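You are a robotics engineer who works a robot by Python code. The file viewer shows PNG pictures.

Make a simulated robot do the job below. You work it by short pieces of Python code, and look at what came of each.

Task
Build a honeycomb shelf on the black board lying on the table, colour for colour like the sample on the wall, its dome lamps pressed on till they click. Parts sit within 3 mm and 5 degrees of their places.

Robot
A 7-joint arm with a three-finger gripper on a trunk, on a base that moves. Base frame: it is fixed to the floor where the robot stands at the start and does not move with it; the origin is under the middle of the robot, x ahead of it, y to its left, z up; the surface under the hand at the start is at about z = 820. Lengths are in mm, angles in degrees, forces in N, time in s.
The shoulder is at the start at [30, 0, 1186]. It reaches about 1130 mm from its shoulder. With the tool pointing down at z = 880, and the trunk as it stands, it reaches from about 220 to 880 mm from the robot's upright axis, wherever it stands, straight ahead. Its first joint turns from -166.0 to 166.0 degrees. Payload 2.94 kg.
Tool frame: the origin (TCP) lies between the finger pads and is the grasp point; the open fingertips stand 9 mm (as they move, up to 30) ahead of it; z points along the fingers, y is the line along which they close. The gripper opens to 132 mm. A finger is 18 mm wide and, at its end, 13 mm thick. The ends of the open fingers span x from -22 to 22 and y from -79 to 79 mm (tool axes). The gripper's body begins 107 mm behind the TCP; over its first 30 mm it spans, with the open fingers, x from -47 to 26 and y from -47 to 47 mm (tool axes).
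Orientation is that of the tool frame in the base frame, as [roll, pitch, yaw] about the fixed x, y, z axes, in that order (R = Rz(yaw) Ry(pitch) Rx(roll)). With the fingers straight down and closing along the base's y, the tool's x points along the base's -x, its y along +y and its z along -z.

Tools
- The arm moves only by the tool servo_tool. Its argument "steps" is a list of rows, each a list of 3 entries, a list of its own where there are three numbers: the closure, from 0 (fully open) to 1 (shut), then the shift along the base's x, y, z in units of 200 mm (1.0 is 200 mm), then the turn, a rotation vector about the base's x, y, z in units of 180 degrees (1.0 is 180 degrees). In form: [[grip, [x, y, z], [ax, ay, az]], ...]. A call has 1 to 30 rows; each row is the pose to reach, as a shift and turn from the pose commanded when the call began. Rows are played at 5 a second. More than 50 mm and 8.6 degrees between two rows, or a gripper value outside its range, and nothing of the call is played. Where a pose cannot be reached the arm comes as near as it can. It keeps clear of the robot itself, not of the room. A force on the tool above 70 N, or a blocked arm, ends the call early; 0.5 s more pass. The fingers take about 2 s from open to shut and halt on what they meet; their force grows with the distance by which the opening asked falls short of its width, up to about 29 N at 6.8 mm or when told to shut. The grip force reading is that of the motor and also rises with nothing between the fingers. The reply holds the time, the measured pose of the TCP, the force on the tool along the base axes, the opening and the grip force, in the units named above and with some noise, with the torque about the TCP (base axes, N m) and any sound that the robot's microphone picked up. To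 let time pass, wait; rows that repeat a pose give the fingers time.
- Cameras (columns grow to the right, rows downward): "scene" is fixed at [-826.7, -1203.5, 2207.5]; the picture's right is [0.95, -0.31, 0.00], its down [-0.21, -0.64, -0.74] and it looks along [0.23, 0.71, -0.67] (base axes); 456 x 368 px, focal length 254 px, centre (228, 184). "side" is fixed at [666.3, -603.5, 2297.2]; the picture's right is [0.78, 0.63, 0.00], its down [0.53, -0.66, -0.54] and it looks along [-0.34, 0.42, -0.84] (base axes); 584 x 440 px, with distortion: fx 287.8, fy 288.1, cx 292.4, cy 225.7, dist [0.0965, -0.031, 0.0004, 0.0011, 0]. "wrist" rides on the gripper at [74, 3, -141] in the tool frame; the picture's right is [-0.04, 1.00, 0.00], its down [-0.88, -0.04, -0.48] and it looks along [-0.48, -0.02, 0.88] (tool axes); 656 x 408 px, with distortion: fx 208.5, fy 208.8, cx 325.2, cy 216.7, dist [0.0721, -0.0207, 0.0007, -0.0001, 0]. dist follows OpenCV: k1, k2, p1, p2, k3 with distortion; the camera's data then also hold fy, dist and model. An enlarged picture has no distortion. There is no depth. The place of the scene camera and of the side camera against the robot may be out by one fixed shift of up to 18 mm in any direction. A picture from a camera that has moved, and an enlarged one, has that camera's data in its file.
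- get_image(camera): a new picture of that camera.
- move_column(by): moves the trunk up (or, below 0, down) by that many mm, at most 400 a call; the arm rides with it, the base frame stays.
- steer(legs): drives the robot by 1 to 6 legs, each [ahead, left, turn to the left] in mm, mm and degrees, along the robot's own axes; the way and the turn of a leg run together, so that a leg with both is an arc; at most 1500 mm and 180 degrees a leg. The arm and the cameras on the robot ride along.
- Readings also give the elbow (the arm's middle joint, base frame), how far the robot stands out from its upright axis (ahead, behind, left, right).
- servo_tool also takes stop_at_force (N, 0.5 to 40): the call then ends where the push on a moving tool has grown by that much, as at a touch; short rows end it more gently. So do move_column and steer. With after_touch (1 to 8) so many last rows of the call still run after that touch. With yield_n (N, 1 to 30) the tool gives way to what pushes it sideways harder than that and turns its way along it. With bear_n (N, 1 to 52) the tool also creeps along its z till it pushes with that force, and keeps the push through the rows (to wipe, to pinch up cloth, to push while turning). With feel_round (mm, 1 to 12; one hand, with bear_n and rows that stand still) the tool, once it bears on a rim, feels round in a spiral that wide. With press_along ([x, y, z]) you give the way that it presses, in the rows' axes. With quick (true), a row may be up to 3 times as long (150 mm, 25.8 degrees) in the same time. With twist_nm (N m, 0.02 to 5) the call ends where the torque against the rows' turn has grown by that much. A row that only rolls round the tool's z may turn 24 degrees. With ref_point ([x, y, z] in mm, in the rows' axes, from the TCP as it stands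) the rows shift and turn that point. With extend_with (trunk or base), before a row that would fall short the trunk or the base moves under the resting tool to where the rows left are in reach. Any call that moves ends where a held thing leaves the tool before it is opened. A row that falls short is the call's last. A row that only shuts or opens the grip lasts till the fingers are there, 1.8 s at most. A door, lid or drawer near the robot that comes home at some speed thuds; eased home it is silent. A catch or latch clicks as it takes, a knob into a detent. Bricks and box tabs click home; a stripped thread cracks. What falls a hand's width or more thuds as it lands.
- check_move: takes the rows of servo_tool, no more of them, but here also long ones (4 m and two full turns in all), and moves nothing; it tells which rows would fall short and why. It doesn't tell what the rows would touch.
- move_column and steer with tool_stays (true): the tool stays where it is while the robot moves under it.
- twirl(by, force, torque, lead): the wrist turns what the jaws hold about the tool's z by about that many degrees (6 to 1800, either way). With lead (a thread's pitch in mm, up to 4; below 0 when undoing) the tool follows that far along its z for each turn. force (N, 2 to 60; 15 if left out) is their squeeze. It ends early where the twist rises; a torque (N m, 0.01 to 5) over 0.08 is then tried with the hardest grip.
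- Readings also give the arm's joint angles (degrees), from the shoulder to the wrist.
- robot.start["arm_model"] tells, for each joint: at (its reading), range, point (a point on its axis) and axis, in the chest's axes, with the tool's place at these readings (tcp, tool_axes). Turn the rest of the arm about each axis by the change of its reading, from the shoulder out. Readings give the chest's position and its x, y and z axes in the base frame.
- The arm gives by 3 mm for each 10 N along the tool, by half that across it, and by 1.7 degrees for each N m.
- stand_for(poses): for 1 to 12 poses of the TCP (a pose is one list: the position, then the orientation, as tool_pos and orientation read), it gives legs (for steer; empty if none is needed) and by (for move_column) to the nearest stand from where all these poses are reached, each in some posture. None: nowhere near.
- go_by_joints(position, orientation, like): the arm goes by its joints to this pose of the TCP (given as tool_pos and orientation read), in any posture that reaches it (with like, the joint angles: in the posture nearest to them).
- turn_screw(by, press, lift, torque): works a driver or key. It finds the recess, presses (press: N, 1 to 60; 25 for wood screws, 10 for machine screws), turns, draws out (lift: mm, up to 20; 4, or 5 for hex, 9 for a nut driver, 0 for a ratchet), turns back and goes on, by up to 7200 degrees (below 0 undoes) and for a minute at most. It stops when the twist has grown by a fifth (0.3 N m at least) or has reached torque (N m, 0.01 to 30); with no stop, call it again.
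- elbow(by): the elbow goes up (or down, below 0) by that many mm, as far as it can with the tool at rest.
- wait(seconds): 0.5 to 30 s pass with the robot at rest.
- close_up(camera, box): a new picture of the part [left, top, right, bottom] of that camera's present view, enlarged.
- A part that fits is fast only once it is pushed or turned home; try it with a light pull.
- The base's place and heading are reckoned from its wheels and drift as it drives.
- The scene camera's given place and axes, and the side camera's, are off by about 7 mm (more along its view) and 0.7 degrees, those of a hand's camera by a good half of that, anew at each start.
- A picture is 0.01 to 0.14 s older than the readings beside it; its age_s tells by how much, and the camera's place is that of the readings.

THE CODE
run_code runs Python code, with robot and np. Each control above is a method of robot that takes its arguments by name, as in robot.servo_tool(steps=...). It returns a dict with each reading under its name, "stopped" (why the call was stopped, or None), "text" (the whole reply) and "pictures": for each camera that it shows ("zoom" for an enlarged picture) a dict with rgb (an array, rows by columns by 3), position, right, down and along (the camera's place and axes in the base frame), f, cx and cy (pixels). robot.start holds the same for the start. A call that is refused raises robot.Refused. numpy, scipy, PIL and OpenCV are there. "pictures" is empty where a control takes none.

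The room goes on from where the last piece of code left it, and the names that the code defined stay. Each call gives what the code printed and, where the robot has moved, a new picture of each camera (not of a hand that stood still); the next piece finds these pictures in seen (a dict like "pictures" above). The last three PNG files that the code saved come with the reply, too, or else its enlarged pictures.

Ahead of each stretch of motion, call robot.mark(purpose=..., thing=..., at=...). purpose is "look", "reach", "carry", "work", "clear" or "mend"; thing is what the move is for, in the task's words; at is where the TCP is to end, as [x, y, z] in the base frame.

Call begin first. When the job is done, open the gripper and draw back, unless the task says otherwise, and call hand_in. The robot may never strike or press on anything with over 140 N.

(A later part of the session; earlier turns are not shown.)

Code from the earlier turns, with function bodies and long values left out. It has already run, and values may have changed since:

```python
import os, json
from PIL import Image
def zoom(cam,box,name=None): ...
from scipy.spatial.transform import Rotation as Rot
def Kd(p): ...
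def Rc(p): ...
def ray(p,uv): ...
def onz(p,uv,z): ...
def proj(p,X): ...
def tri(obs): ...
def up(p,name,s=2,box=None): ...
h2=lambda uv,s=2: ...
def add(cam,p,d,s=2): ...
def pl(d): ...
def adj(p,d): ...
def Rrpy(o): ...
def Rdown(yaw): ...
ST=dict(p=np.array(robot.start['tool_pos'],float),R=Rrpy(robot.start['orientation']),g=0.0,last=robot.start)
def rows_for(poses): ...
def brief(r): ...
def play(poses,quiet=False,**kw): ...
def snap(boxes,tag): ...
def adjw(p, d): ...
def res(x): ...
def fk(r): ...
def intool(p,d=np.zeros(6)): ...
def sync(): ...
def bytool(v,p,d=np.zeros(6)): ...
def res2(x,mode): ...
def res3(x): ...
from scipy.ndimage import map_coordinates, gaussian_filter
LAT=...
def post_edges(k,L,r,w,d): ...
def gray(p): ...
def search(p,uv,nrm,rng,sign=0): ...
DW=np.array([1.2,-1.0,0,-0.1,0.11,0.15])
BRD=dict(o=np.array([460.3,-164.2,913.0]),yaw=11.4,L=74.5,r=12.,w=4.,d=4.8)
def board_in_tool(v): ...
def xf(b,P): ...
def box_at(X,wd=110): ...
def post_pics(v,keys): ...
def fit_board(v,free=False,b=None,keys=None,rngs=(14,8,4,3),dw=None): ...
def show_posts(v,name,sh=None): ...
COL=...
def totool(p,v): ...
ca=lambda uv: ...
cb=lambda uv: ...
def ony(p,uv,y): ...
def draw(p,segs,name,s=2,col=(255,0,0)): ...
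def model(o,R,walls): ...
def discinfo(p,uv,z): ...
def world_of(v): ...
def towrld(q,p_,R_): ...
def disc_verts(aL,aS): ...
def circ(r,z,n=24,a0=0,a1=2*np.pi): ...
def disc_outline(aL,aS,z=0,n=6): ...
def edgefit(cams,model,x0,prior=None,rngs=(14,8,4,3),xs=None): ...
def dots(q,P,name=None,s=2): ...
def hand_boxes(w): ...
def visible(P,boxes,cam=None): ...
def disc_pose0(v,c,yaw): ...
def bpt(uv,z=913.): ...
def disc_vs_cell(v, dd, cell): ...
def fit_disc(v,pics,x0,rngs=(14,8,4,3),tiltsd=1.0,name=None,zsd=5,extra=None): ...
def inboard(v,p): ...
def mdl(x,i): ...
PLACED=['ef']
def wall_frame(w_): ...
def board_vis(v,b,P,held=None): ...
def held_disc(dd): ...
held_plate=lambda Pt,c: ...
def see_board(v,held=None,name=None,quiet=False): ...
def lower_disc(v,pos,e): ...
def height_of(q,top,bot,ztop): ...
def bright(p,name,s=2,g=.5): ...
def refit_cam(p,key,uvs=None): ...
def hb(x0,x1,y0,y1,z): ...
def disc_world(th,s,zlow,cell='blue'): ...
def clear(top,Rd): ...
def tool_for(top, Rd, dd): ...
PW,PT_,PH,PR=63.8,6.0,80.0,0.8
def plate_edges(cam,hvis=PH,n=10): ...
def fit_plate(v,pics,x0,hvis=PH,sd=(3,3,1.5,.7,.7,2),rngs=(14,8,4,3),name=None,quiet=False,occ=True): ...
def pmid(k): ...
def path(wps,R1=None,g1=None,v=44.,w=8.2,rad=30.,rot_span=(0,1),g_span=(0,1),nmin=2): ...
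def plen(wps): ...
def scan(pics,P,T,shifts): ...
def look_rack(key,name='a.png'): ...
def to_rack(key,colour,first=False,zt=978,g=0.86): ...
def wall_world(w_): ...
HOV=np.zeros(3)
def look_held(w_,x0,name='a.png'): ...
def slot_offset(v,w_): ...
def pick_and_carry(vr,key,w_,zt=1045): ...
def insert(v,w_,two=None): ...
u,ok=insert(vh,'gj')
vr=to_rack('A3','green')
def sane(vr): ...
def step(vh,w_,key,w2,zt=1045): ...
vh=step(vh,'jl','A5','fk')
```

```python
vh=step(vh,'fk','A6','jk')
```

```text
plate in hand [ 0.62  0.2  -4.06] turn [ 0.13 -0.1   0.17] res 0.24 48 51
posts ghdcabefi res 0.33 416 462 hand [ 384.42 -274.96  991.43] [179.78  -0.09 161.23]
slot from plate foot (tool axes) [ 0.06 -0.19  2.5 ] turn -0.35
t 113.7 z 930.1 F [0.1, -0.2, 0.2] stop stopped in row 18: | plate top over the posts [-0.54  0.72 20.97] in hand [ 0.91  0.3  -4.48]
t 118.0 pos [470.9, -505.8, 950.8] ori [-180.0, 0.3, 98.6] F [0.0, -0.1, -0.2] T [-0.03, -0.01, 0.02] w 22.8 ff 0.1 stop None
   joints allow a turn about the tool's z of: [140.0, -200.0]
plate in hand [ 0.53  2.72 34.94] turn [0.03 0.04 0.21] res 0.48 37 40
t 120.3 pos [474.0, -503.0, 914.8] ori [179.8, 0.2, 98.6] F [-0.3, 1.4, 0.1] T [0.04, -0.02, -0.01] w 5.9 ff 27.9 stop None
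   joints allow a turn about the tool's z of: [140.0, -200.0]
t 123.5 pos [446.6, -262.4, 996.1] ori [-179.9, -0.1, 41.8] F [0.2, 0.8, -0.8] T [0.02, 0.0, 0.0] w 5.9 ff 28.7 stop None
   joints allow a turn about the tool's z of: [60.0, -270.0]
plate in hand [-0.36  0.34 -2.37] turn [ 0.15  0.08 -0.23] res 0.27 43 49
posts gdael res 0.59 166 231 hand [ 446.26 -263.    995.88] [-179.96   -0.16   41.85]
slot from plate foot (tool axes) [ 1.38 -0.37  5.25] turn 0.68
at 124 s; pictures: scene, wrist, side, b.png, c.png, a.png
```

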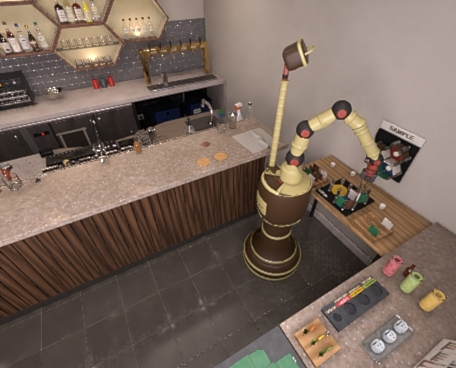

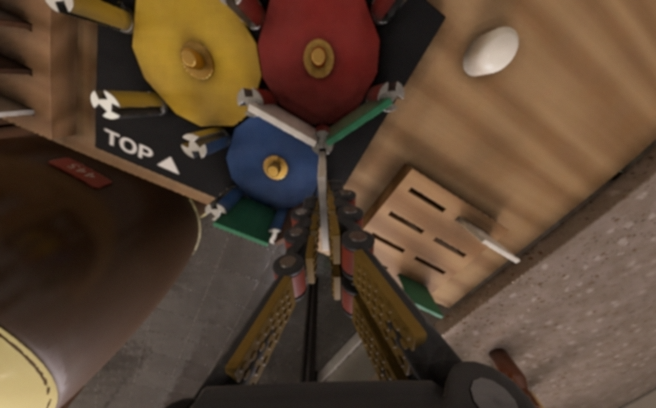

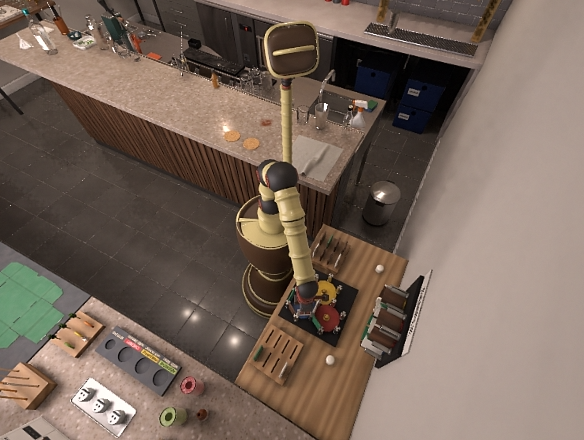

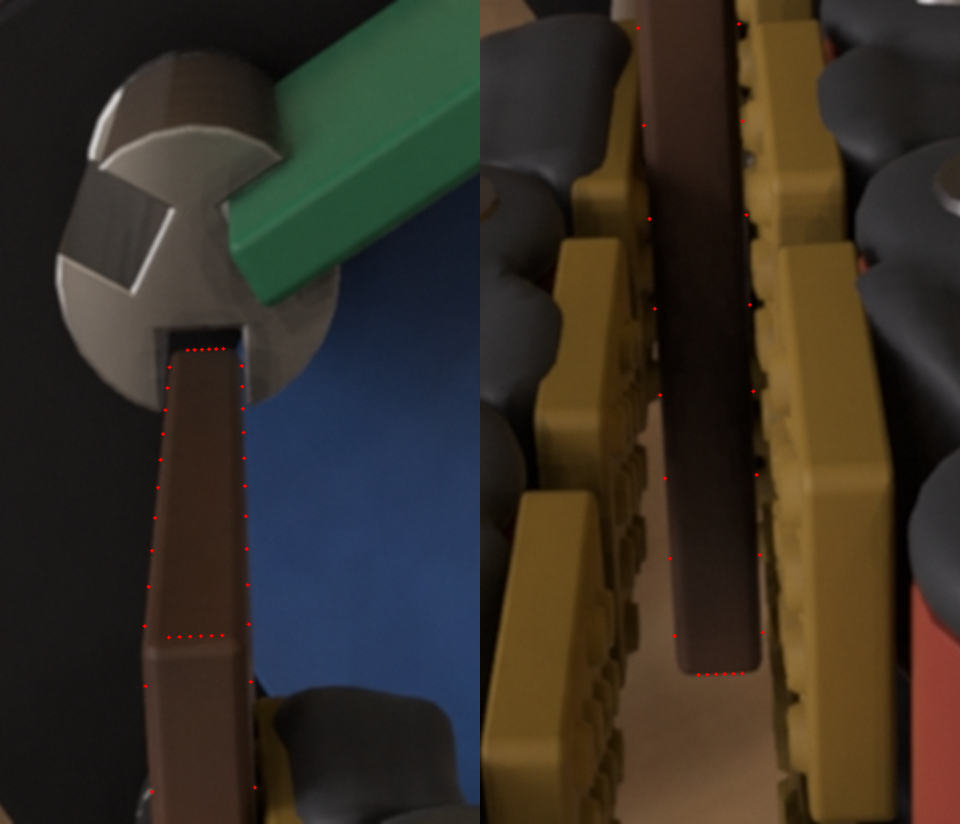

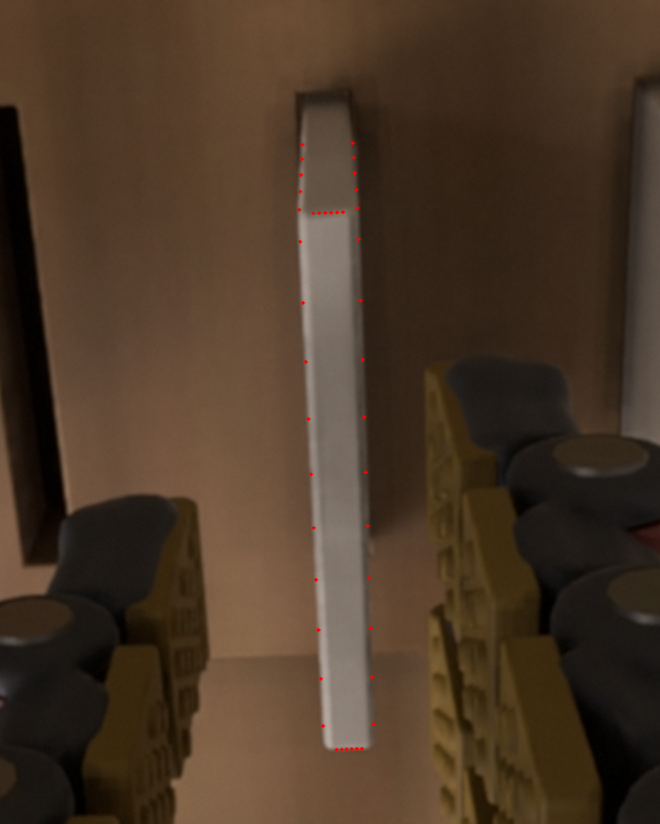

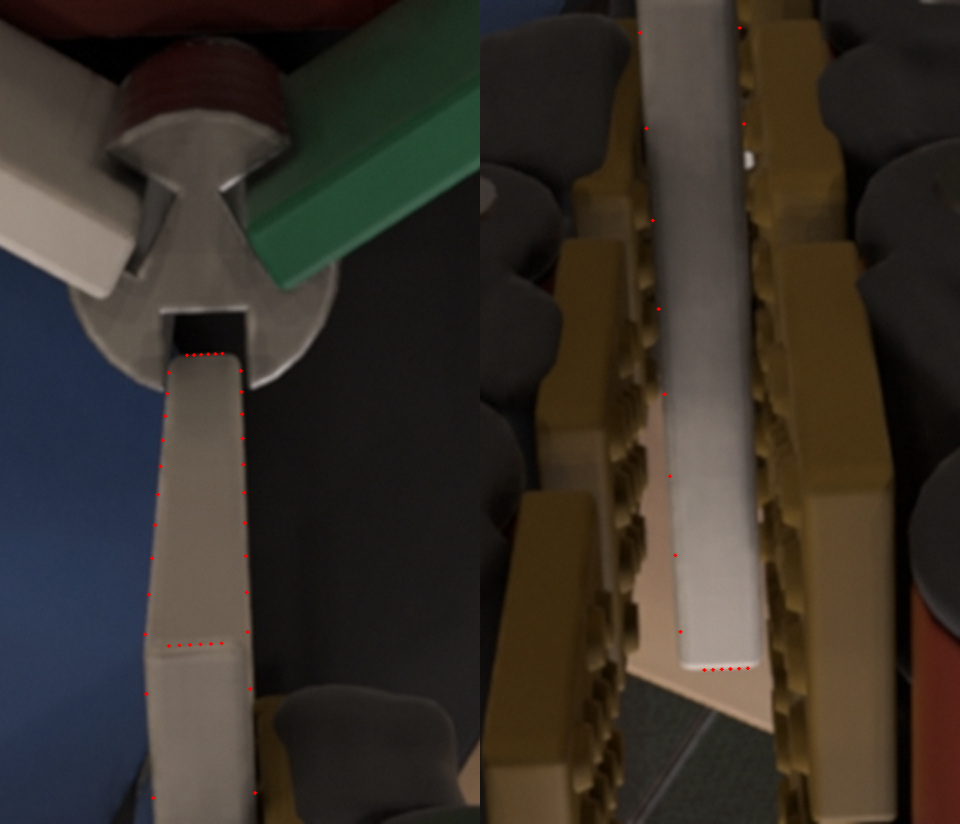

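```python
def look_held(w_,x0,name='a.png'):
    v=snap([[0,0,656,408],[270,122,380,190],[270,195,380,263]],'hover'+w_); pics=v['pics'][1:]
    x0=np.array(x0,float); x0[1]=.19; x0[3:]=np.radians([.14,0,.1]); cam=intool(pics[0],DW)['position']; P,T=plate_edges(cam-x0[:3]); P=P+x0[:3]; m=np.abs(T[:,1])>.5
    o=[(x,z) for x in np.arange(-3,3.01,.1) for z in np.arange(-1.5,1.51,.25)]; sx=scan(pics,P[m],T[m],[[x,0,z] for x,z in o])-np.array([.03*z*z+.005*x*x for x,z in o]); x0[[0,2]]+=o[sx.argmax()]
    v['o']=fit_plate(v,pics,x0,sd=(1,.1,.6,.2,.2,.04),rngs=(4,2.5))
    see_board(v,held_plate); slot_offset(v,w_)
    Image.fromarray(np.hstack([im[:,420:900] for im in v['plim']])).resize((640,549)).save(name); return v
def see_board(v,held=None,name=None,quiet=False):
    b=board_in_tool(v); v['posts']={}; sh=[BRD[k] for k in 'rwd']
    for k in LAT:
        P=post_edges(k,BRD['L'],*sh)[0]; X=xf(b,P.mean(0)); q=intool(robot.start['pictures']['wrist'],DW)
        if (X-q['position'])@q['along']<40 or np.degrees(np.arccos(((X-q['position'])@q['along'])/np.linalg.norm(X-q['position'])))>60: continue
        bx,uv=box_at(X)
        if 25<uv[0]<631 and 18<uv[1]<380 and board_vis(v,b,P,held).mean()>0.2: v['posts'][k]=zoom('wrist',bx)
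    keys=list(v['posts']); cams=[intool(v['posts'][k],DW) for k in keys]; E=[post_edges(k,BRD['L'],*sh) for k in keys]; R0=Rot.from_rotvec(b[3:]); MK=[board_vis(v,b,e[0],held) for e in E]
    piv=np.array([0,0,80.])
    def pose(x):
        dR=Rot.from_rotvec(np.radians(x[3:6])); return np.r_[piv+dR.apply(b[:3]-piv)+x[:3],(dR*R0).as_rotvec()]
    def mdl(x,i):
        bb=pose(x); return xf(bb,E[i][0]),Rot.from_rotvec(bb[3:]).apply(E[i][1]),MK[i]
    pr=lambda x:np.r_[x[:3]/3,x[3:]/.2]*.5
    x,e,n1,n=edgefit(cams,mdl,np.zeros(6),prior=pr,rngs=(20,12,6))
    MK=[board_vis(v,pose(x),e_[0],held) for e_ in E]
    x,e,n1,n=edgefit(cams,mdl,x,prior=pr,rngs=(3,3))
    v['b']=pose(x); p_,R_=world_of(v)
    if not quiet: print('posts',''.join(keys),'res %.2f'%e,n1,n,'hand',p_,R_.as_euler('xyz',degrees=True))
    if name: show_posts(v,name)
    v['fitq']=(e,n1,n); return v['b']
vh=look_held('jk',vh['o'])
vh=step(vh,'jk','A4','de')
```

```text
plate in hand [-0.38  0.19 -2.35] turn [0.18 0.09 0.1 ] res 0.30 38 48
posts gdjael res 0.54 196 256 hand [ 446.22 -262.97  995.93] [-179.98   -0.17   41.85]
slot from plate foot (tool axes) [ 1.4  -0.17  5.28] turn 0.35
plate in hand [-0.39  0.2  -2.33] turn [0.22 0.08 0.09] res 0.22 38 48
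posts gdjael res 0.58 184 252 hand [ 447.53 -262.2   991.88] [-179.85   -0.1    41.33]
slot from plate foot (tool axes) [ 0.03 -0.23  1.21] turn -0.16
t 128.9 z 930.8 F [-0.2, -1.7, -0.7] stop stopped in row 20: | plate top over the posts [ 0.51  0.41 19.25] in hand [-0.49  0.15 -1.73]
t 132.7 pos [386.8, -518.5, 950.4] ori [180.0, 0.1, 98.3] F [-0.1, -0.2, 0.1] T [-0.03, 0.0, 0.03] w 24.1 ff 0.1 stop None
   joints allow a turn about the tool's z of: [140.0, -190.0]
plate in hand [-0.76 -0.39 36.14] turn [0.29 0.02 0.66] res 0.21 29 40
t 134.5 pos [386.2, -518.2, 912.2] ori [180.0, 0.2, 98.4] F [0.4, 1.2, -0.3] T [-0.01, -0.01, 0.01] w 6.2 ff 28.4 stop None
   joints allow a turn about the tool's z of: [140.0, -190.0]
t 138.8 pos [361.0, -164.3, 995.4] ori [-179.9, 0.2, 41.8] F [0.6, 0.2, -0.6] T [0.03, -0.02, -0.02] w 6.2 ff 28.8 stop None
   joints allow a turn about the tool's z of: [60.0, -280.0]
plate in hand [ 1.18  0.23 -4.8 ] turn [0.01 0.24 0.11] res 0.25 39 46
posts gdjal res 0.41 149 194 hand [ 362.9  -164.87  995.23] [-179.92    0.08   41.77]
slot from plate foot (tool axes) [-2.4  -0.72  7.03] turn 0.26
at 139 s; pictures: scene, wrist, side, b.png, c.png, a.png
```

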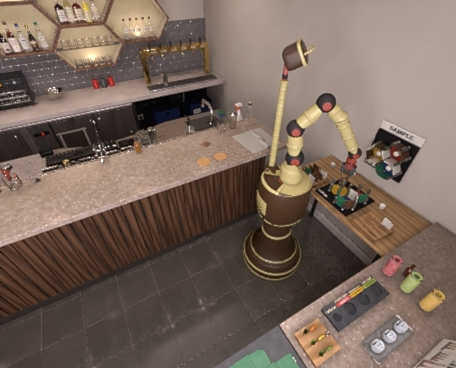

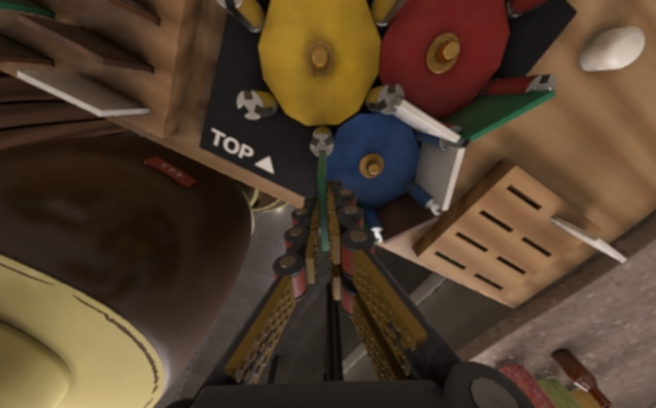

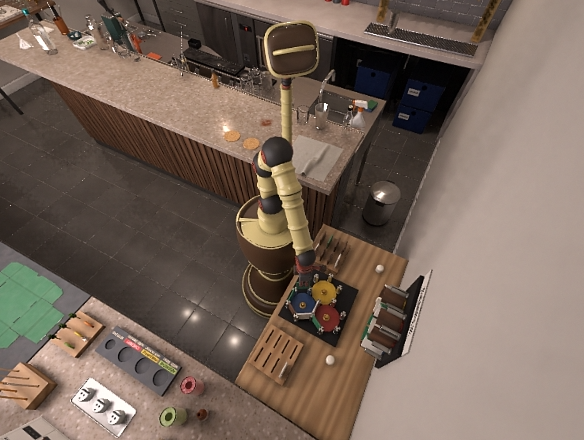

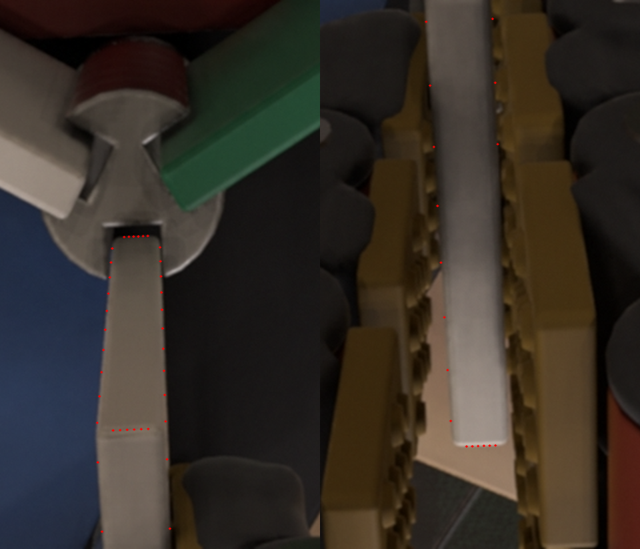

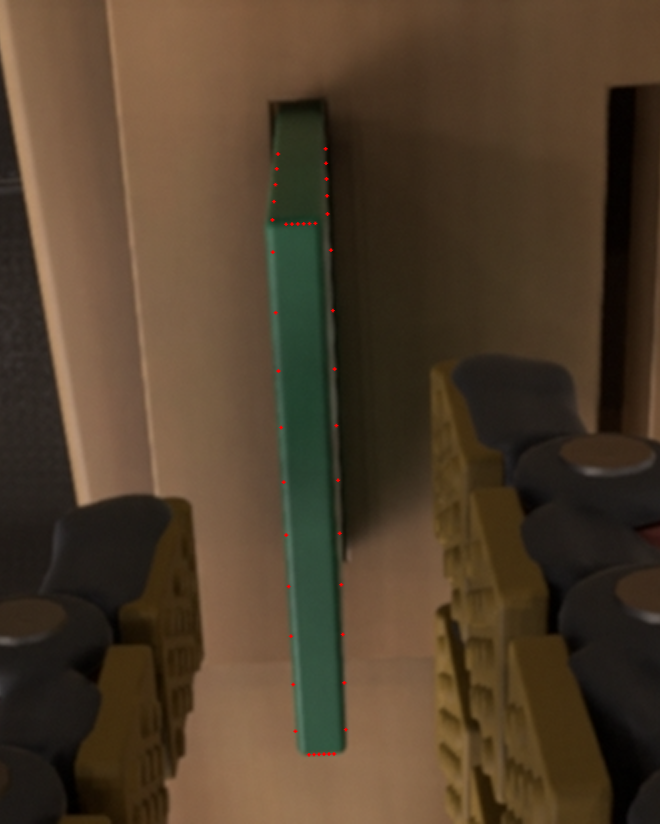

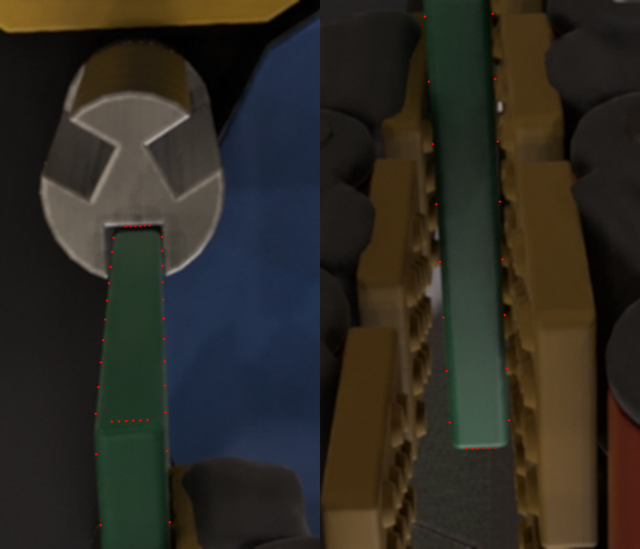

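```python
def first_edge(q,A,B,thr=2.2):
    a,b_=proj(q,[A,B]); L=np.linalg.norm(b_-a); u=(b_-a)/L; nn=np.array([-u[1],u[0]]); ts=np.arange(0,L,.25); G=gray(q)
    prof=np.stack([np.mean([map_coordinates(G[...,c],[a[1]+ts*u[1]+o*nn[1],a[0]+ts*u[0]+o*nn[0]],order=1,mode='nearest') for o in range(-7,8)],0) for c in range(3)],-1)
    g=np.linalg.norm(np.gradient(prof,.25,axis=0),axis=1)/1.73
    i=np.argmax(g>thr); j=i+np.argmax(g[i:i+18]); return a+ts[j]*u,g[j]
def look_held(w_,x0,name='a.png'):
    v=snap([[0,0,656,408],[270,122,380,190],[270,195,380,263]],'hover'+w_); pics=v['pics'][1:]; qa,qb=[intool(p,DW) for p in pics]
    x0=np.array(x0,float); x0[1]=.19; x0[3:]=np.radians([.14,0,.1]); c=qa['position']
    ua,ga=first_edge(qa,x0[:3]+[PW/2,0,58],x0[:3]+[PW/2+5,0,PH]); ub,gb=first_edge(qb,x0[:3]+[-PW/2+9,0,0],x0[:3]+[-PW/2-6,0,0])
    ra,rb=ray(qa,ua)[0],ray(qb,ub)[0]; ta,tb=ra[0]/ra[2],rb[0]/rb[2]
    # near foot: x+PW/2-.14 = cx+ta*(z+PH-cz); far top: x-PW/2+.4 = cx+tb*(z-cz)
    xz=np.linalg.solve([[1,-ta],[1,-tb]],[c[0]+ta*(PH-c[2])-PW/2+.14,c[0]-tb*c[2]+PW/2-.4]); x0[[0,2]]=xz
    v['o']=fit_plate(v,pics,x0,sd=(.01,.1,.01,.2,.005,.04),rngs=(4,2.5)); print('  edge strengths %.1f %.1f'%(ga,gb))
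    see_board(v,held_plate); slot_offset(v,w_)
    Image.fromarray(np.hstack([im[:,420:900] for im in v['plim']])).resize((800,686)).save(name); return v
vh=look_held('de',[-.3,.2,-2.5,0,0,0])
```

```text
plate in hand [ 0.67  0.18 -3.87] turn [ 0.13 -0.    0.1 ] res 0.46 38 46
  edge strengths 10.6 18.6
posts gdjal res 0.40 150 194 hand [ 362.9  -164.87  995.22] [-179.92    0.08   41.77]
slot from plate foot (tool axes) [-1.55 -0.49  6.09] turn 0.26
at 139 s; pictures: a.png
```

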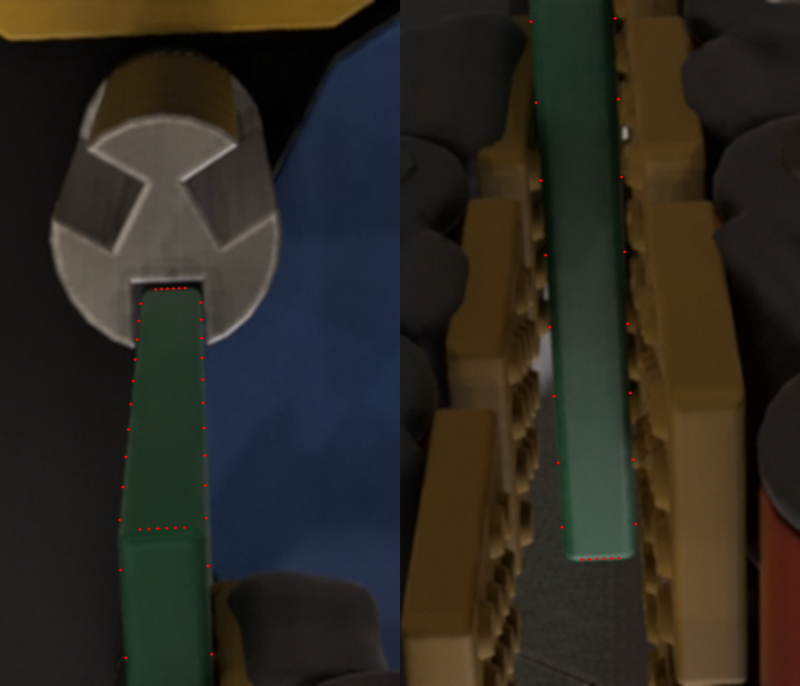

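```python
vh=step(vh,'de','A7','gh')
```

```text
plate in hand [ 0.55  0.17 -3.71] turn [0.07 0.   0.1 ] res 0.34 42 49
  edge strengths 9.8 17.6
posts gdjal res 0.48 151 195 hand [ 361.25 -165.78  991.6 ] [-179.88    0.07   41.27]
slot from plate foot (tool axes) [ 0.37 -0.12  2.31] turn -0.24
t 144.1 z 929.6 F [0.2, 0.4, 1.5] stop stopped in row 20: | plate top over the posts [ 0.04 -0.22 20.81] in hand [ 0.71  0.24 -3.9 ]
t 149.1 pos [517.6, -499.4, 950.9] ori [180.0, 0.1, 98.6] F [-0.7, -0.7, 0.3] T [-0.06, 0.0, 0.01] w 23.9 ff 0.1 stop None
   joints allow a turn about the tool's z of: [130.0, -200.0]
plate in hand [ 0.96  0.45 34.21] turn [0.08 0.02 0.1 ] res 0.34 35 38
t 150.9 pos [516.0, -497.3, 914.3] ori [-179.9, -0.3, 98.6] F [1.3, -0.2, -0.6] T [0.02, -0.02, 0.0] w 6.1 ff 28.2 stop None
   joints allow a turn about the tool's z of: [130.0, -200.0]
t 155.1 pos [487.9, -140.2, 995.1] ori [-179.8, 0.0, 41.6] F [0.7, 0.1, -0.1] T [0.0, -0.04, -0.02] w 6.1 ff 28.4 stop None
   joints allow a turn about the tool's z of: [50.0, -290.0]
plate in hand [-1.07  0.13 -2.33] turn [0.05 0.   0.1 ] res 0.59 39 55
  edge strengths 13.3 37.1
posts hcabiml res 0.48 294 393 hand [ 486.84 -139.94  995.5 ] [-179.92   -0.04   41.63]
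slot from plate foot (tool axes) [2.32 0.71 4.84] turn 0.13
at 155 s; pictures: scene, wrist, side, b.png, c.png, a.png
```

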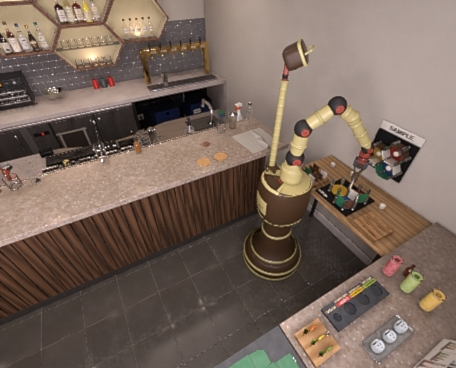

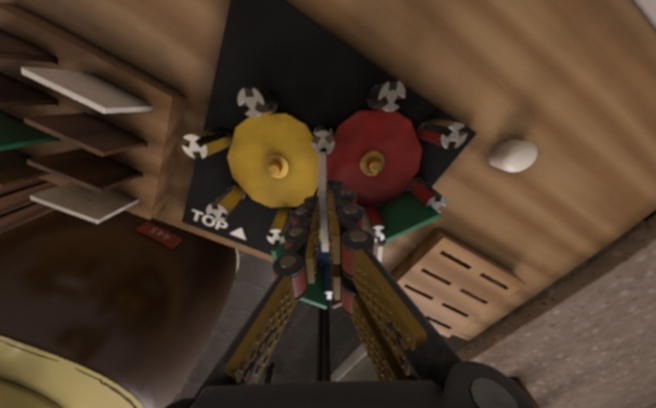

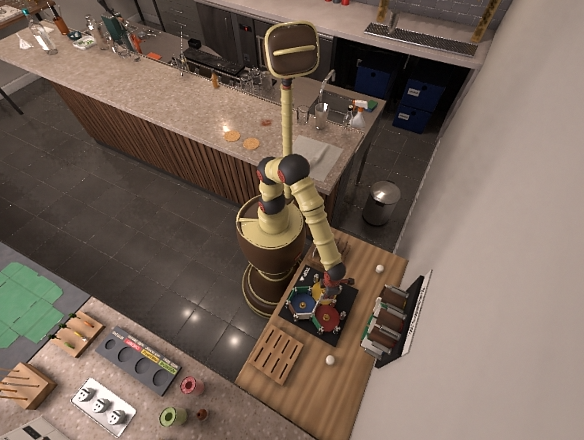

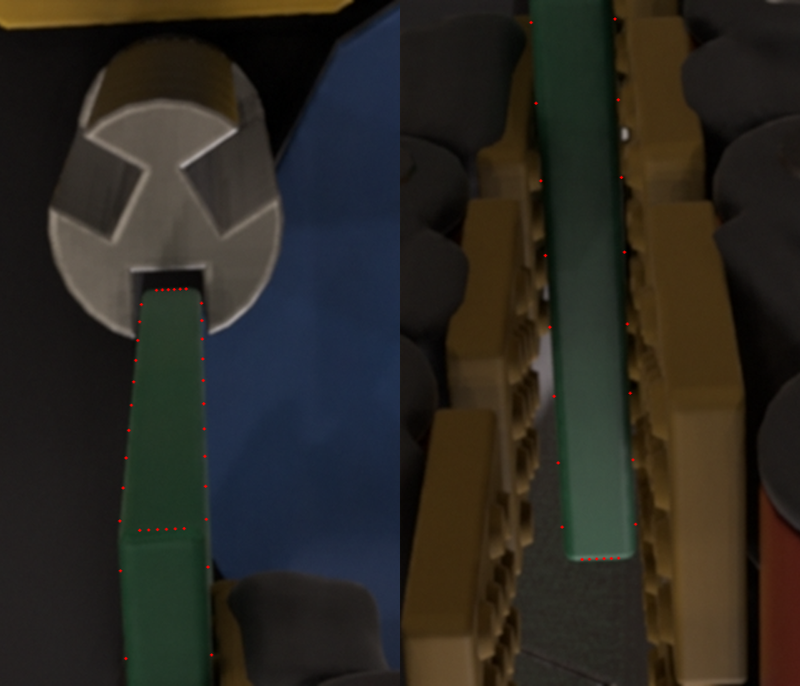

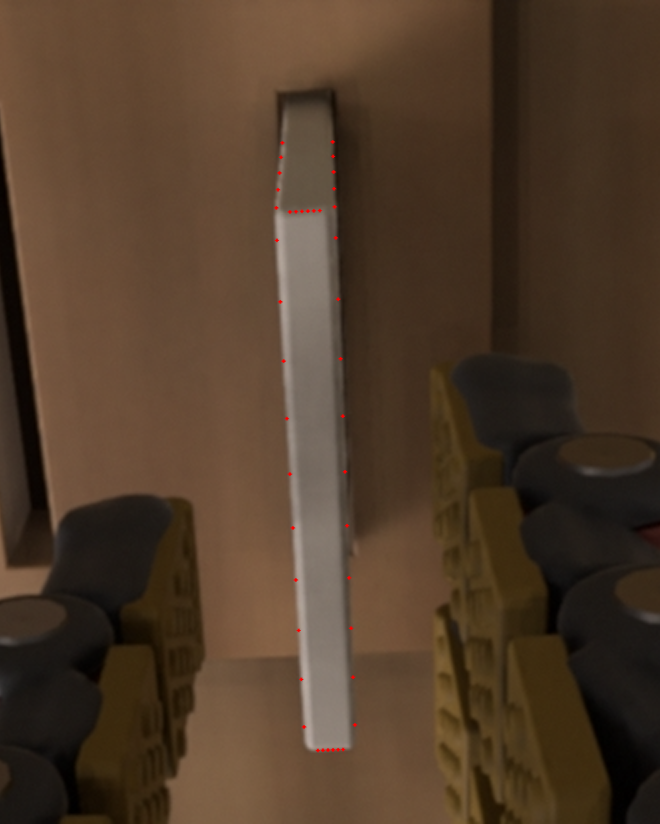

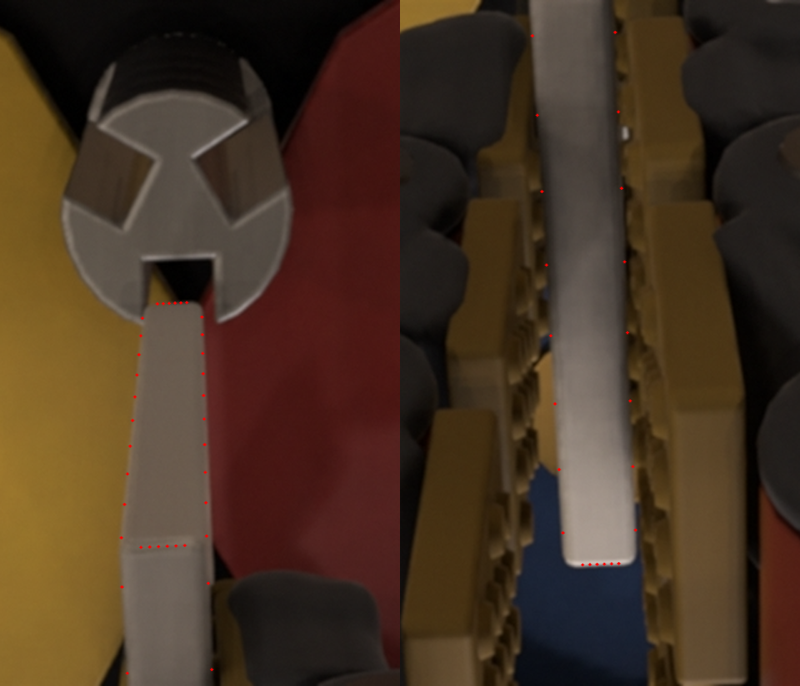

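```python
vh=step(vh,'gh','B3','bc',zt=1035)
```

```text
plate in hand [-1.04  0.14 -2.37] turn [0.07 0.   0.1 ] res 0.49 40 54
  edge strengths 21.1 32.9
posts hcabiml res 0.52 280 388 hand [ 489.72 -139.35  993.04] [-179.97   -0.01   41.64]
slot from plate foot (tool axes) [-0.22 -0.83  2.42] turn 0.14
t 160.6 z 930.0 F [-0.6, -0.3, 0.9] stop stopped in row 20: | plate top over the posts [-0.68  0.06 18.33] in hand [-1.74  0.12 -1.24]
at 161 s; pictures: scene, wrist, side, b.png, a.png
```

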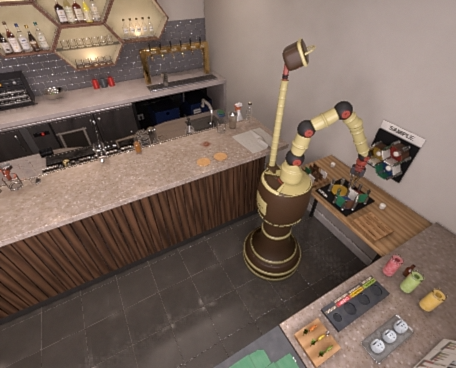

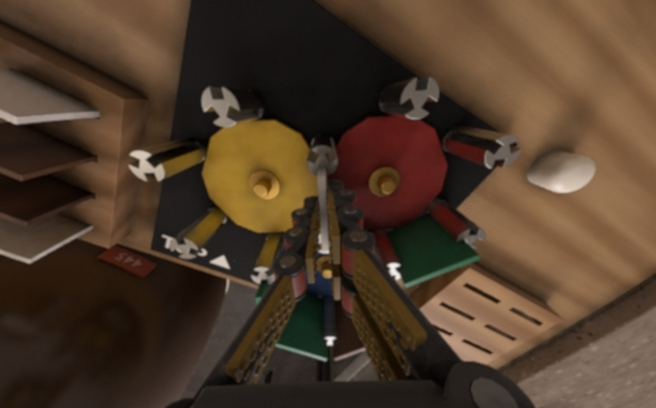

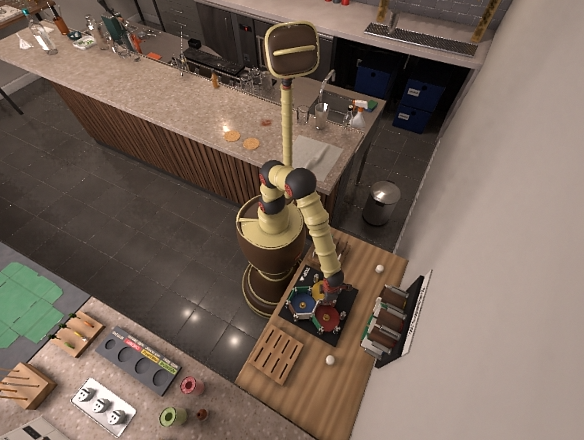

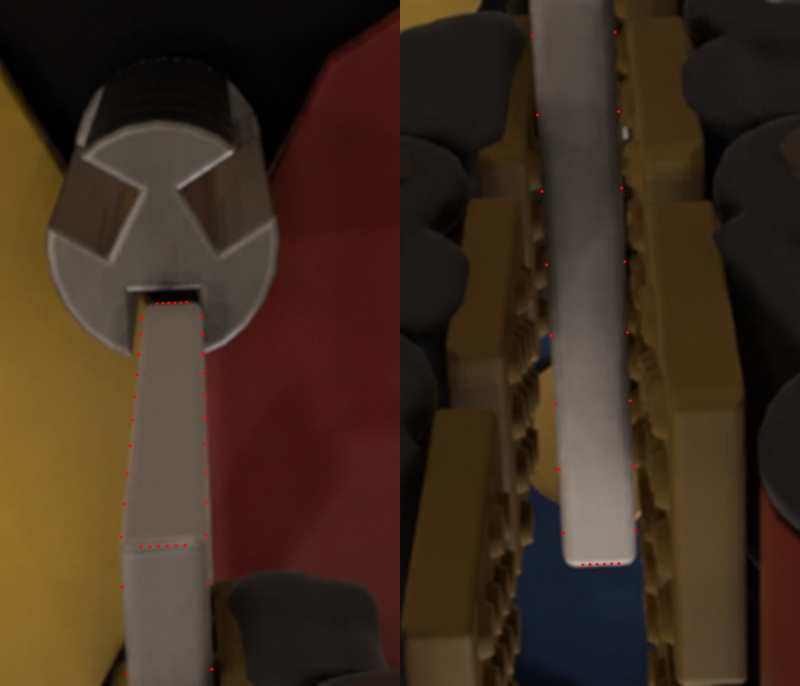

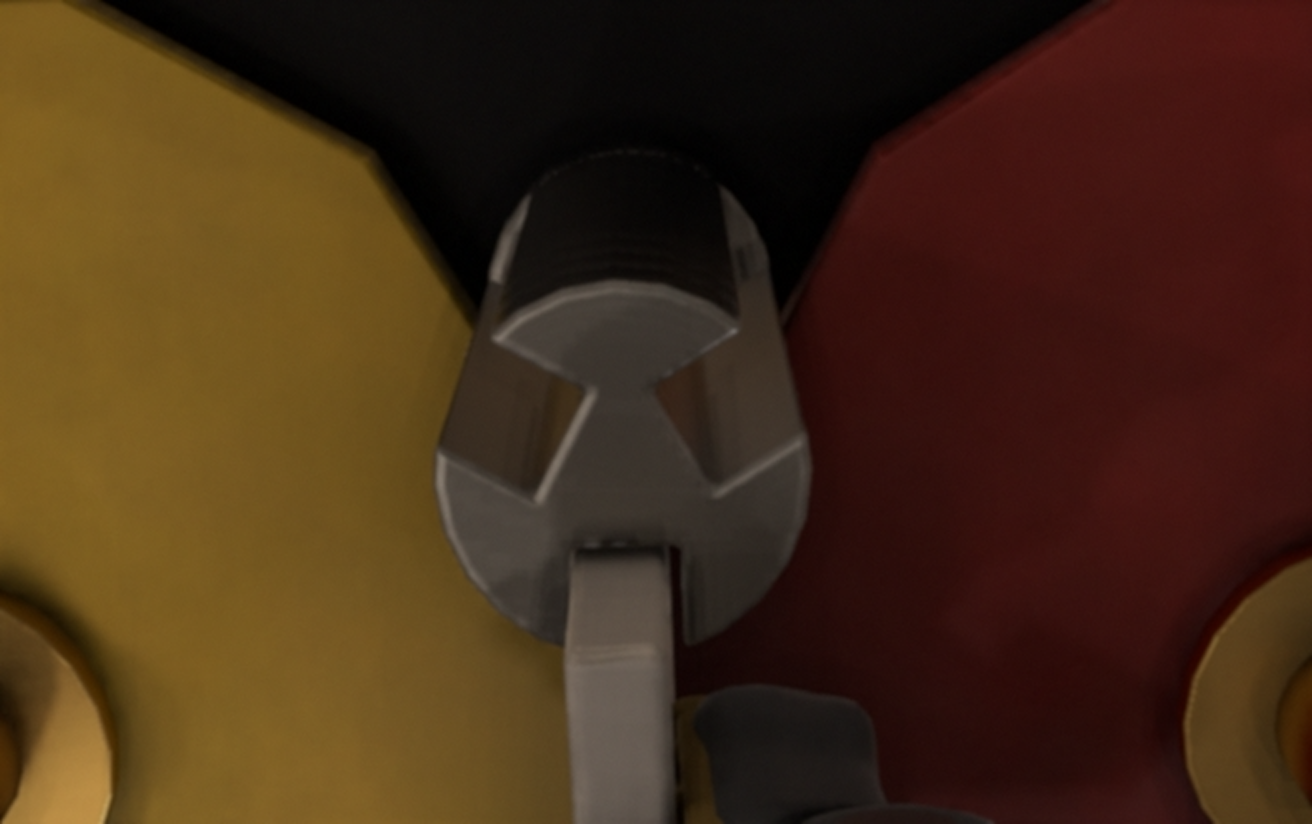

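```python
PLACED.append('gh'); ST['p']=world_of(vh)[0]
def insert(v,w_,two=None):
    ST['p']=world_of(v)[0]; d,dy=v['d'],v['dyaw']
    assert v['fitq'][0]<.9 and np.hypot(*d[:2])<6 and abs(dy)<2.5 and 0.3<d[2]<12
    if (np.hypot(*d[:2])>1.0 or abs(dy)>.7) if two is None else two:
        R1=ST['R']*Rot.from_euler('z',dy*.8,degrees=True); tgt=ST['p']+ST['R'].apply([d[0]*.9,d[1]*.9,max(d[2]-2.2,0)])
        play([((ST['p']*.4+tgt*.6),R1,1.0),(tgt,R1,1.0)],quiet=True)
        v=look_held(w_,v['o'],'b.png'); ST['p']=world_of(v)[0]; d,dy=v['d'],v['dyaw']
        if np.hypot(*d[:2])>1.6 or d[2]<0.2: print('not lined up'); return v,False
        os.remove('b.png')
    R1=ST['R']*Rot.from_euler('z',dy if abs(dy)>.2 else 0,degrees=True); p0=ST['p']+ST['R'].apply([d[0],d[1],0]); p0[2]=ST['p'][2]; g=d[2]
    ds=[g*.3]+([g-1.5] if g>3.2 else [])+[g-.2,g+1.5,g+4,g+8]+list(np.linspace(g+12.5,g+56,10))+[g+58.5,g+60,g+61,g+62,g+63]
    r=play([(p0-[0,0,x],R1,1.0) for x in ds],stop_at_force=5,quiet=True)
    ST['p']=np.r_[p0[:2],r['tool_pos'][2]]; ST['R']=R1
    u=snap([[0,0,656,408],[270,122,380,190],[270,195,380,263]],'in'+w_); u['o']=fit_plate(u,u['pics'][1:],v['o'],hvis=15,sd=(.3,.2,1,.2,.2,.1),rngs=(8,3),quiet=True)
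    see_board(u,held_plate,quiet=True); top=Rot.from_rotvec(u['b'][3:]).inv().apply(u['o'][:3]-u['b'][:3])-wall_frame(w_)[0]
    print('t',r['time'],'z',r['tool_pos'][2],'F',r['ft_force'],'stop',(r['stopped'] or '')[:18],'| plate top over the posts',top,'in hand',u['o'][:3])
    ok=17.5<top[2]<21.6 and r['tool_pos'][2]<932.5
    if ok: PLACED.append(w_); ST['p']=world_of(u)[0]
    return u,ok
vr=to_rack('B3','white'); os.rename('a.png','c.png')
if sane(vr): vh=pick_and_carry(vr,'B3','bc',1030)
```

```text
t 165.1 pos [408.3, 83.7, 951.1] ori [180.0, 0.2, 100.5] F [0.7, 0.3, -0.4] T [0.03, -0.01, 0.02] w 23.2 ff 0.0 stop None
   joints allow a turn about the tool's z of: [80.0, -260.0]
plate in hand [ 2.9   0.09 33.84] turn [0.05 0.03 0.38] res 0.26 36 40
t 167.4 pos [406.7, 87.8, 915.6] ori [-179.8, 0.2, 100.6] F [0.5, 0.5, -0.6] T [-0.03, 0.0, -0.04] w 5.9 ff 28.3 stop None
   joints allow a turn about the tool's z of: [80.0, -260.0]
t 171.3 pos [466.1, -28.1, 995.3] ori [-179.8, 0.2, 161.5] F [-0.7, 0.7, -0.7] T [0.01, 0.02, -0.01] w 5.9 ff 28.1 stop None
   joints allow a turn about the tool's z of: [150.0, -180.0]
plate in hand [-0.81  0.13 -1.16] turn [ 0.   -0.    0.12] res 0.36 45 53
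  edge strengths 26.6 11.7
posts gdjabekl res 0.44 190 271 hand [466.19 -30.89 994.71] [-179.95    0.22  161.5 ]
slot from plate foot (tool axes) [1.43 0.76 2.87] turn -0.02
at 171 s; pictures: scene, wrist, side, c.png, a.png
```

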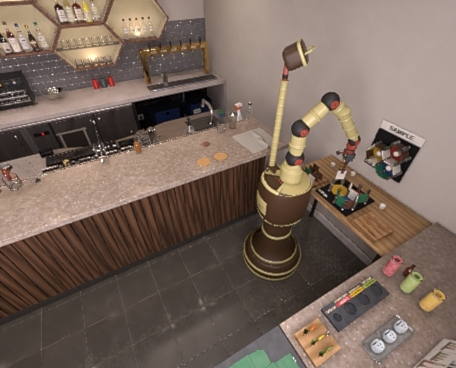

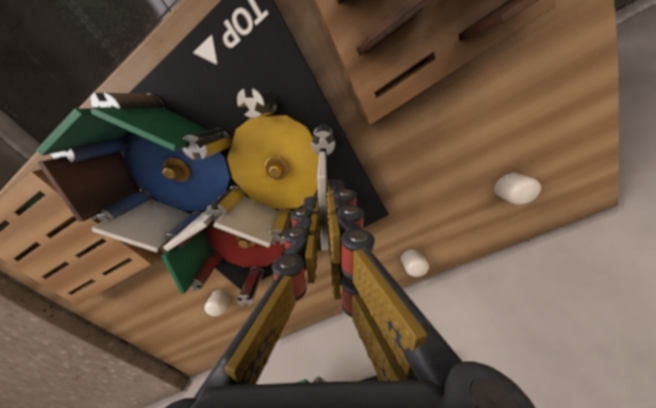

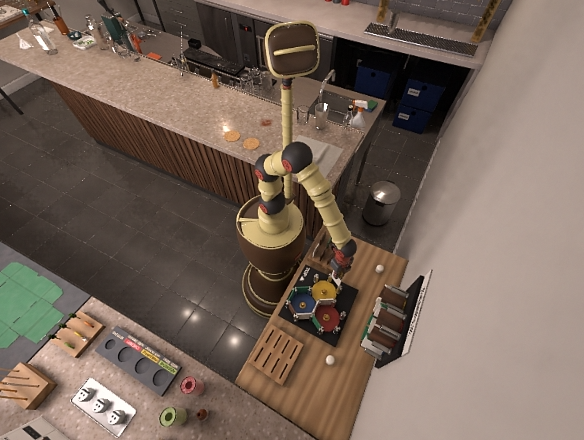

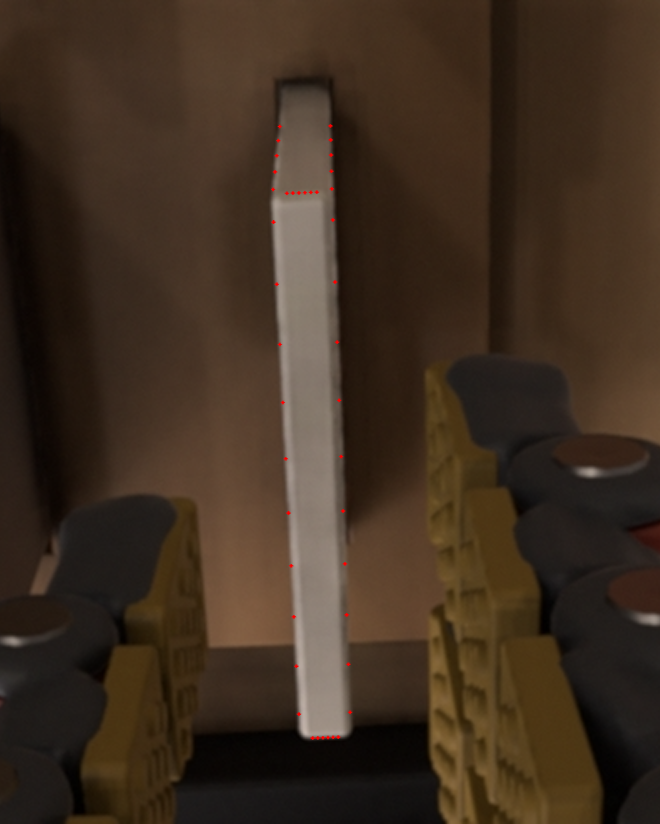

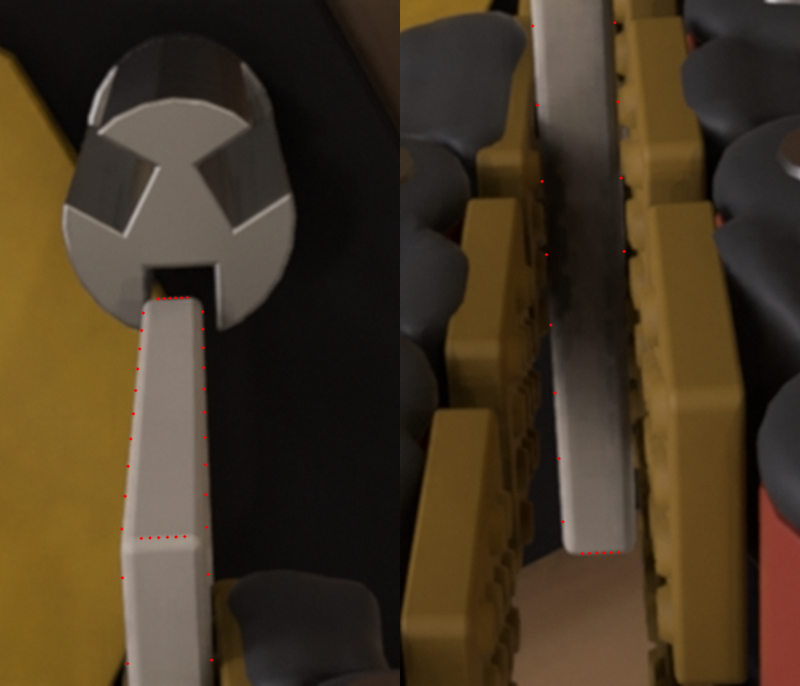

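```python
HOV[2]=0.8
vh=step(vh,'bc','B2','dg')
```

```text
plate in hand [-0.8   0.13 -1.14] turn [ 0.01 -0.    0.12] res 0.37 45 53
  edge strengths 31.0 11.9
posts gdjabekl res 0.45 192 273 hand [465.06 -30.61 994.26] [-179.98    0.26  161.49]
slot from plate foot (tool axes) [0.32 0.83 2.4 ] turn -0.03
t 176.6 z 931.7 F [0.7, -0.4, 1.3] stop stopped in row 20: | plate top over the posts [-0.2   0.75 20.39] in hand [-0.66  0.13 -1.35]
t 180.3 pos [365.0, 80.9, 952.4] ori [-179.9, 0.5, 100.7] F [0.1, -0.4, 0.0] T [0.02, 0.0, 0.0] w 22.7 ff 0.2 stop None
   joints allow a turn about the tool's z of: [80.0, -260.0]
plate in hand [-1.68 -1.41 36.64] turn [-0.06  0.01  0.55] res 0.41 28 34
t 182.2 pos [363.8, 78.5, 912.6] ori [-179.9, 0.2, 100.6] F [0.2, -0.9, 1.2] T [-0.01, -0.02, -0.02] w 6.1 ff 28.4 stop None
   joints allow a turn about the tool's z of: [80.0, -260.0]
t 186.0 pos [426.9, -151.9, 996.7] ori [179.7, 0.2, 161.7] F [0.1, 0.3, -0.8] T [-0.02, 0.03, 0.04] w 6.1 ff 28.1 stop None
   joints allow a turn about the tool's z of: [170.0, -170.0]
plate in hand [ 0.38  0.18 -3.81] turn [-0.11  0.    0.12] res 0.26 41 52
  edge strengths 8.2 6.1
posts dcabefm res 0.44 206 257 hand [ 426.07 -151.66  996.31] [179.74   0.23 161.74]
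slot from plate foot (tool axes) [ 0.77 -1.68  7.11] turn 0.22
at 186 s; pictures: scene, wrist, side, c.png, a.png
```

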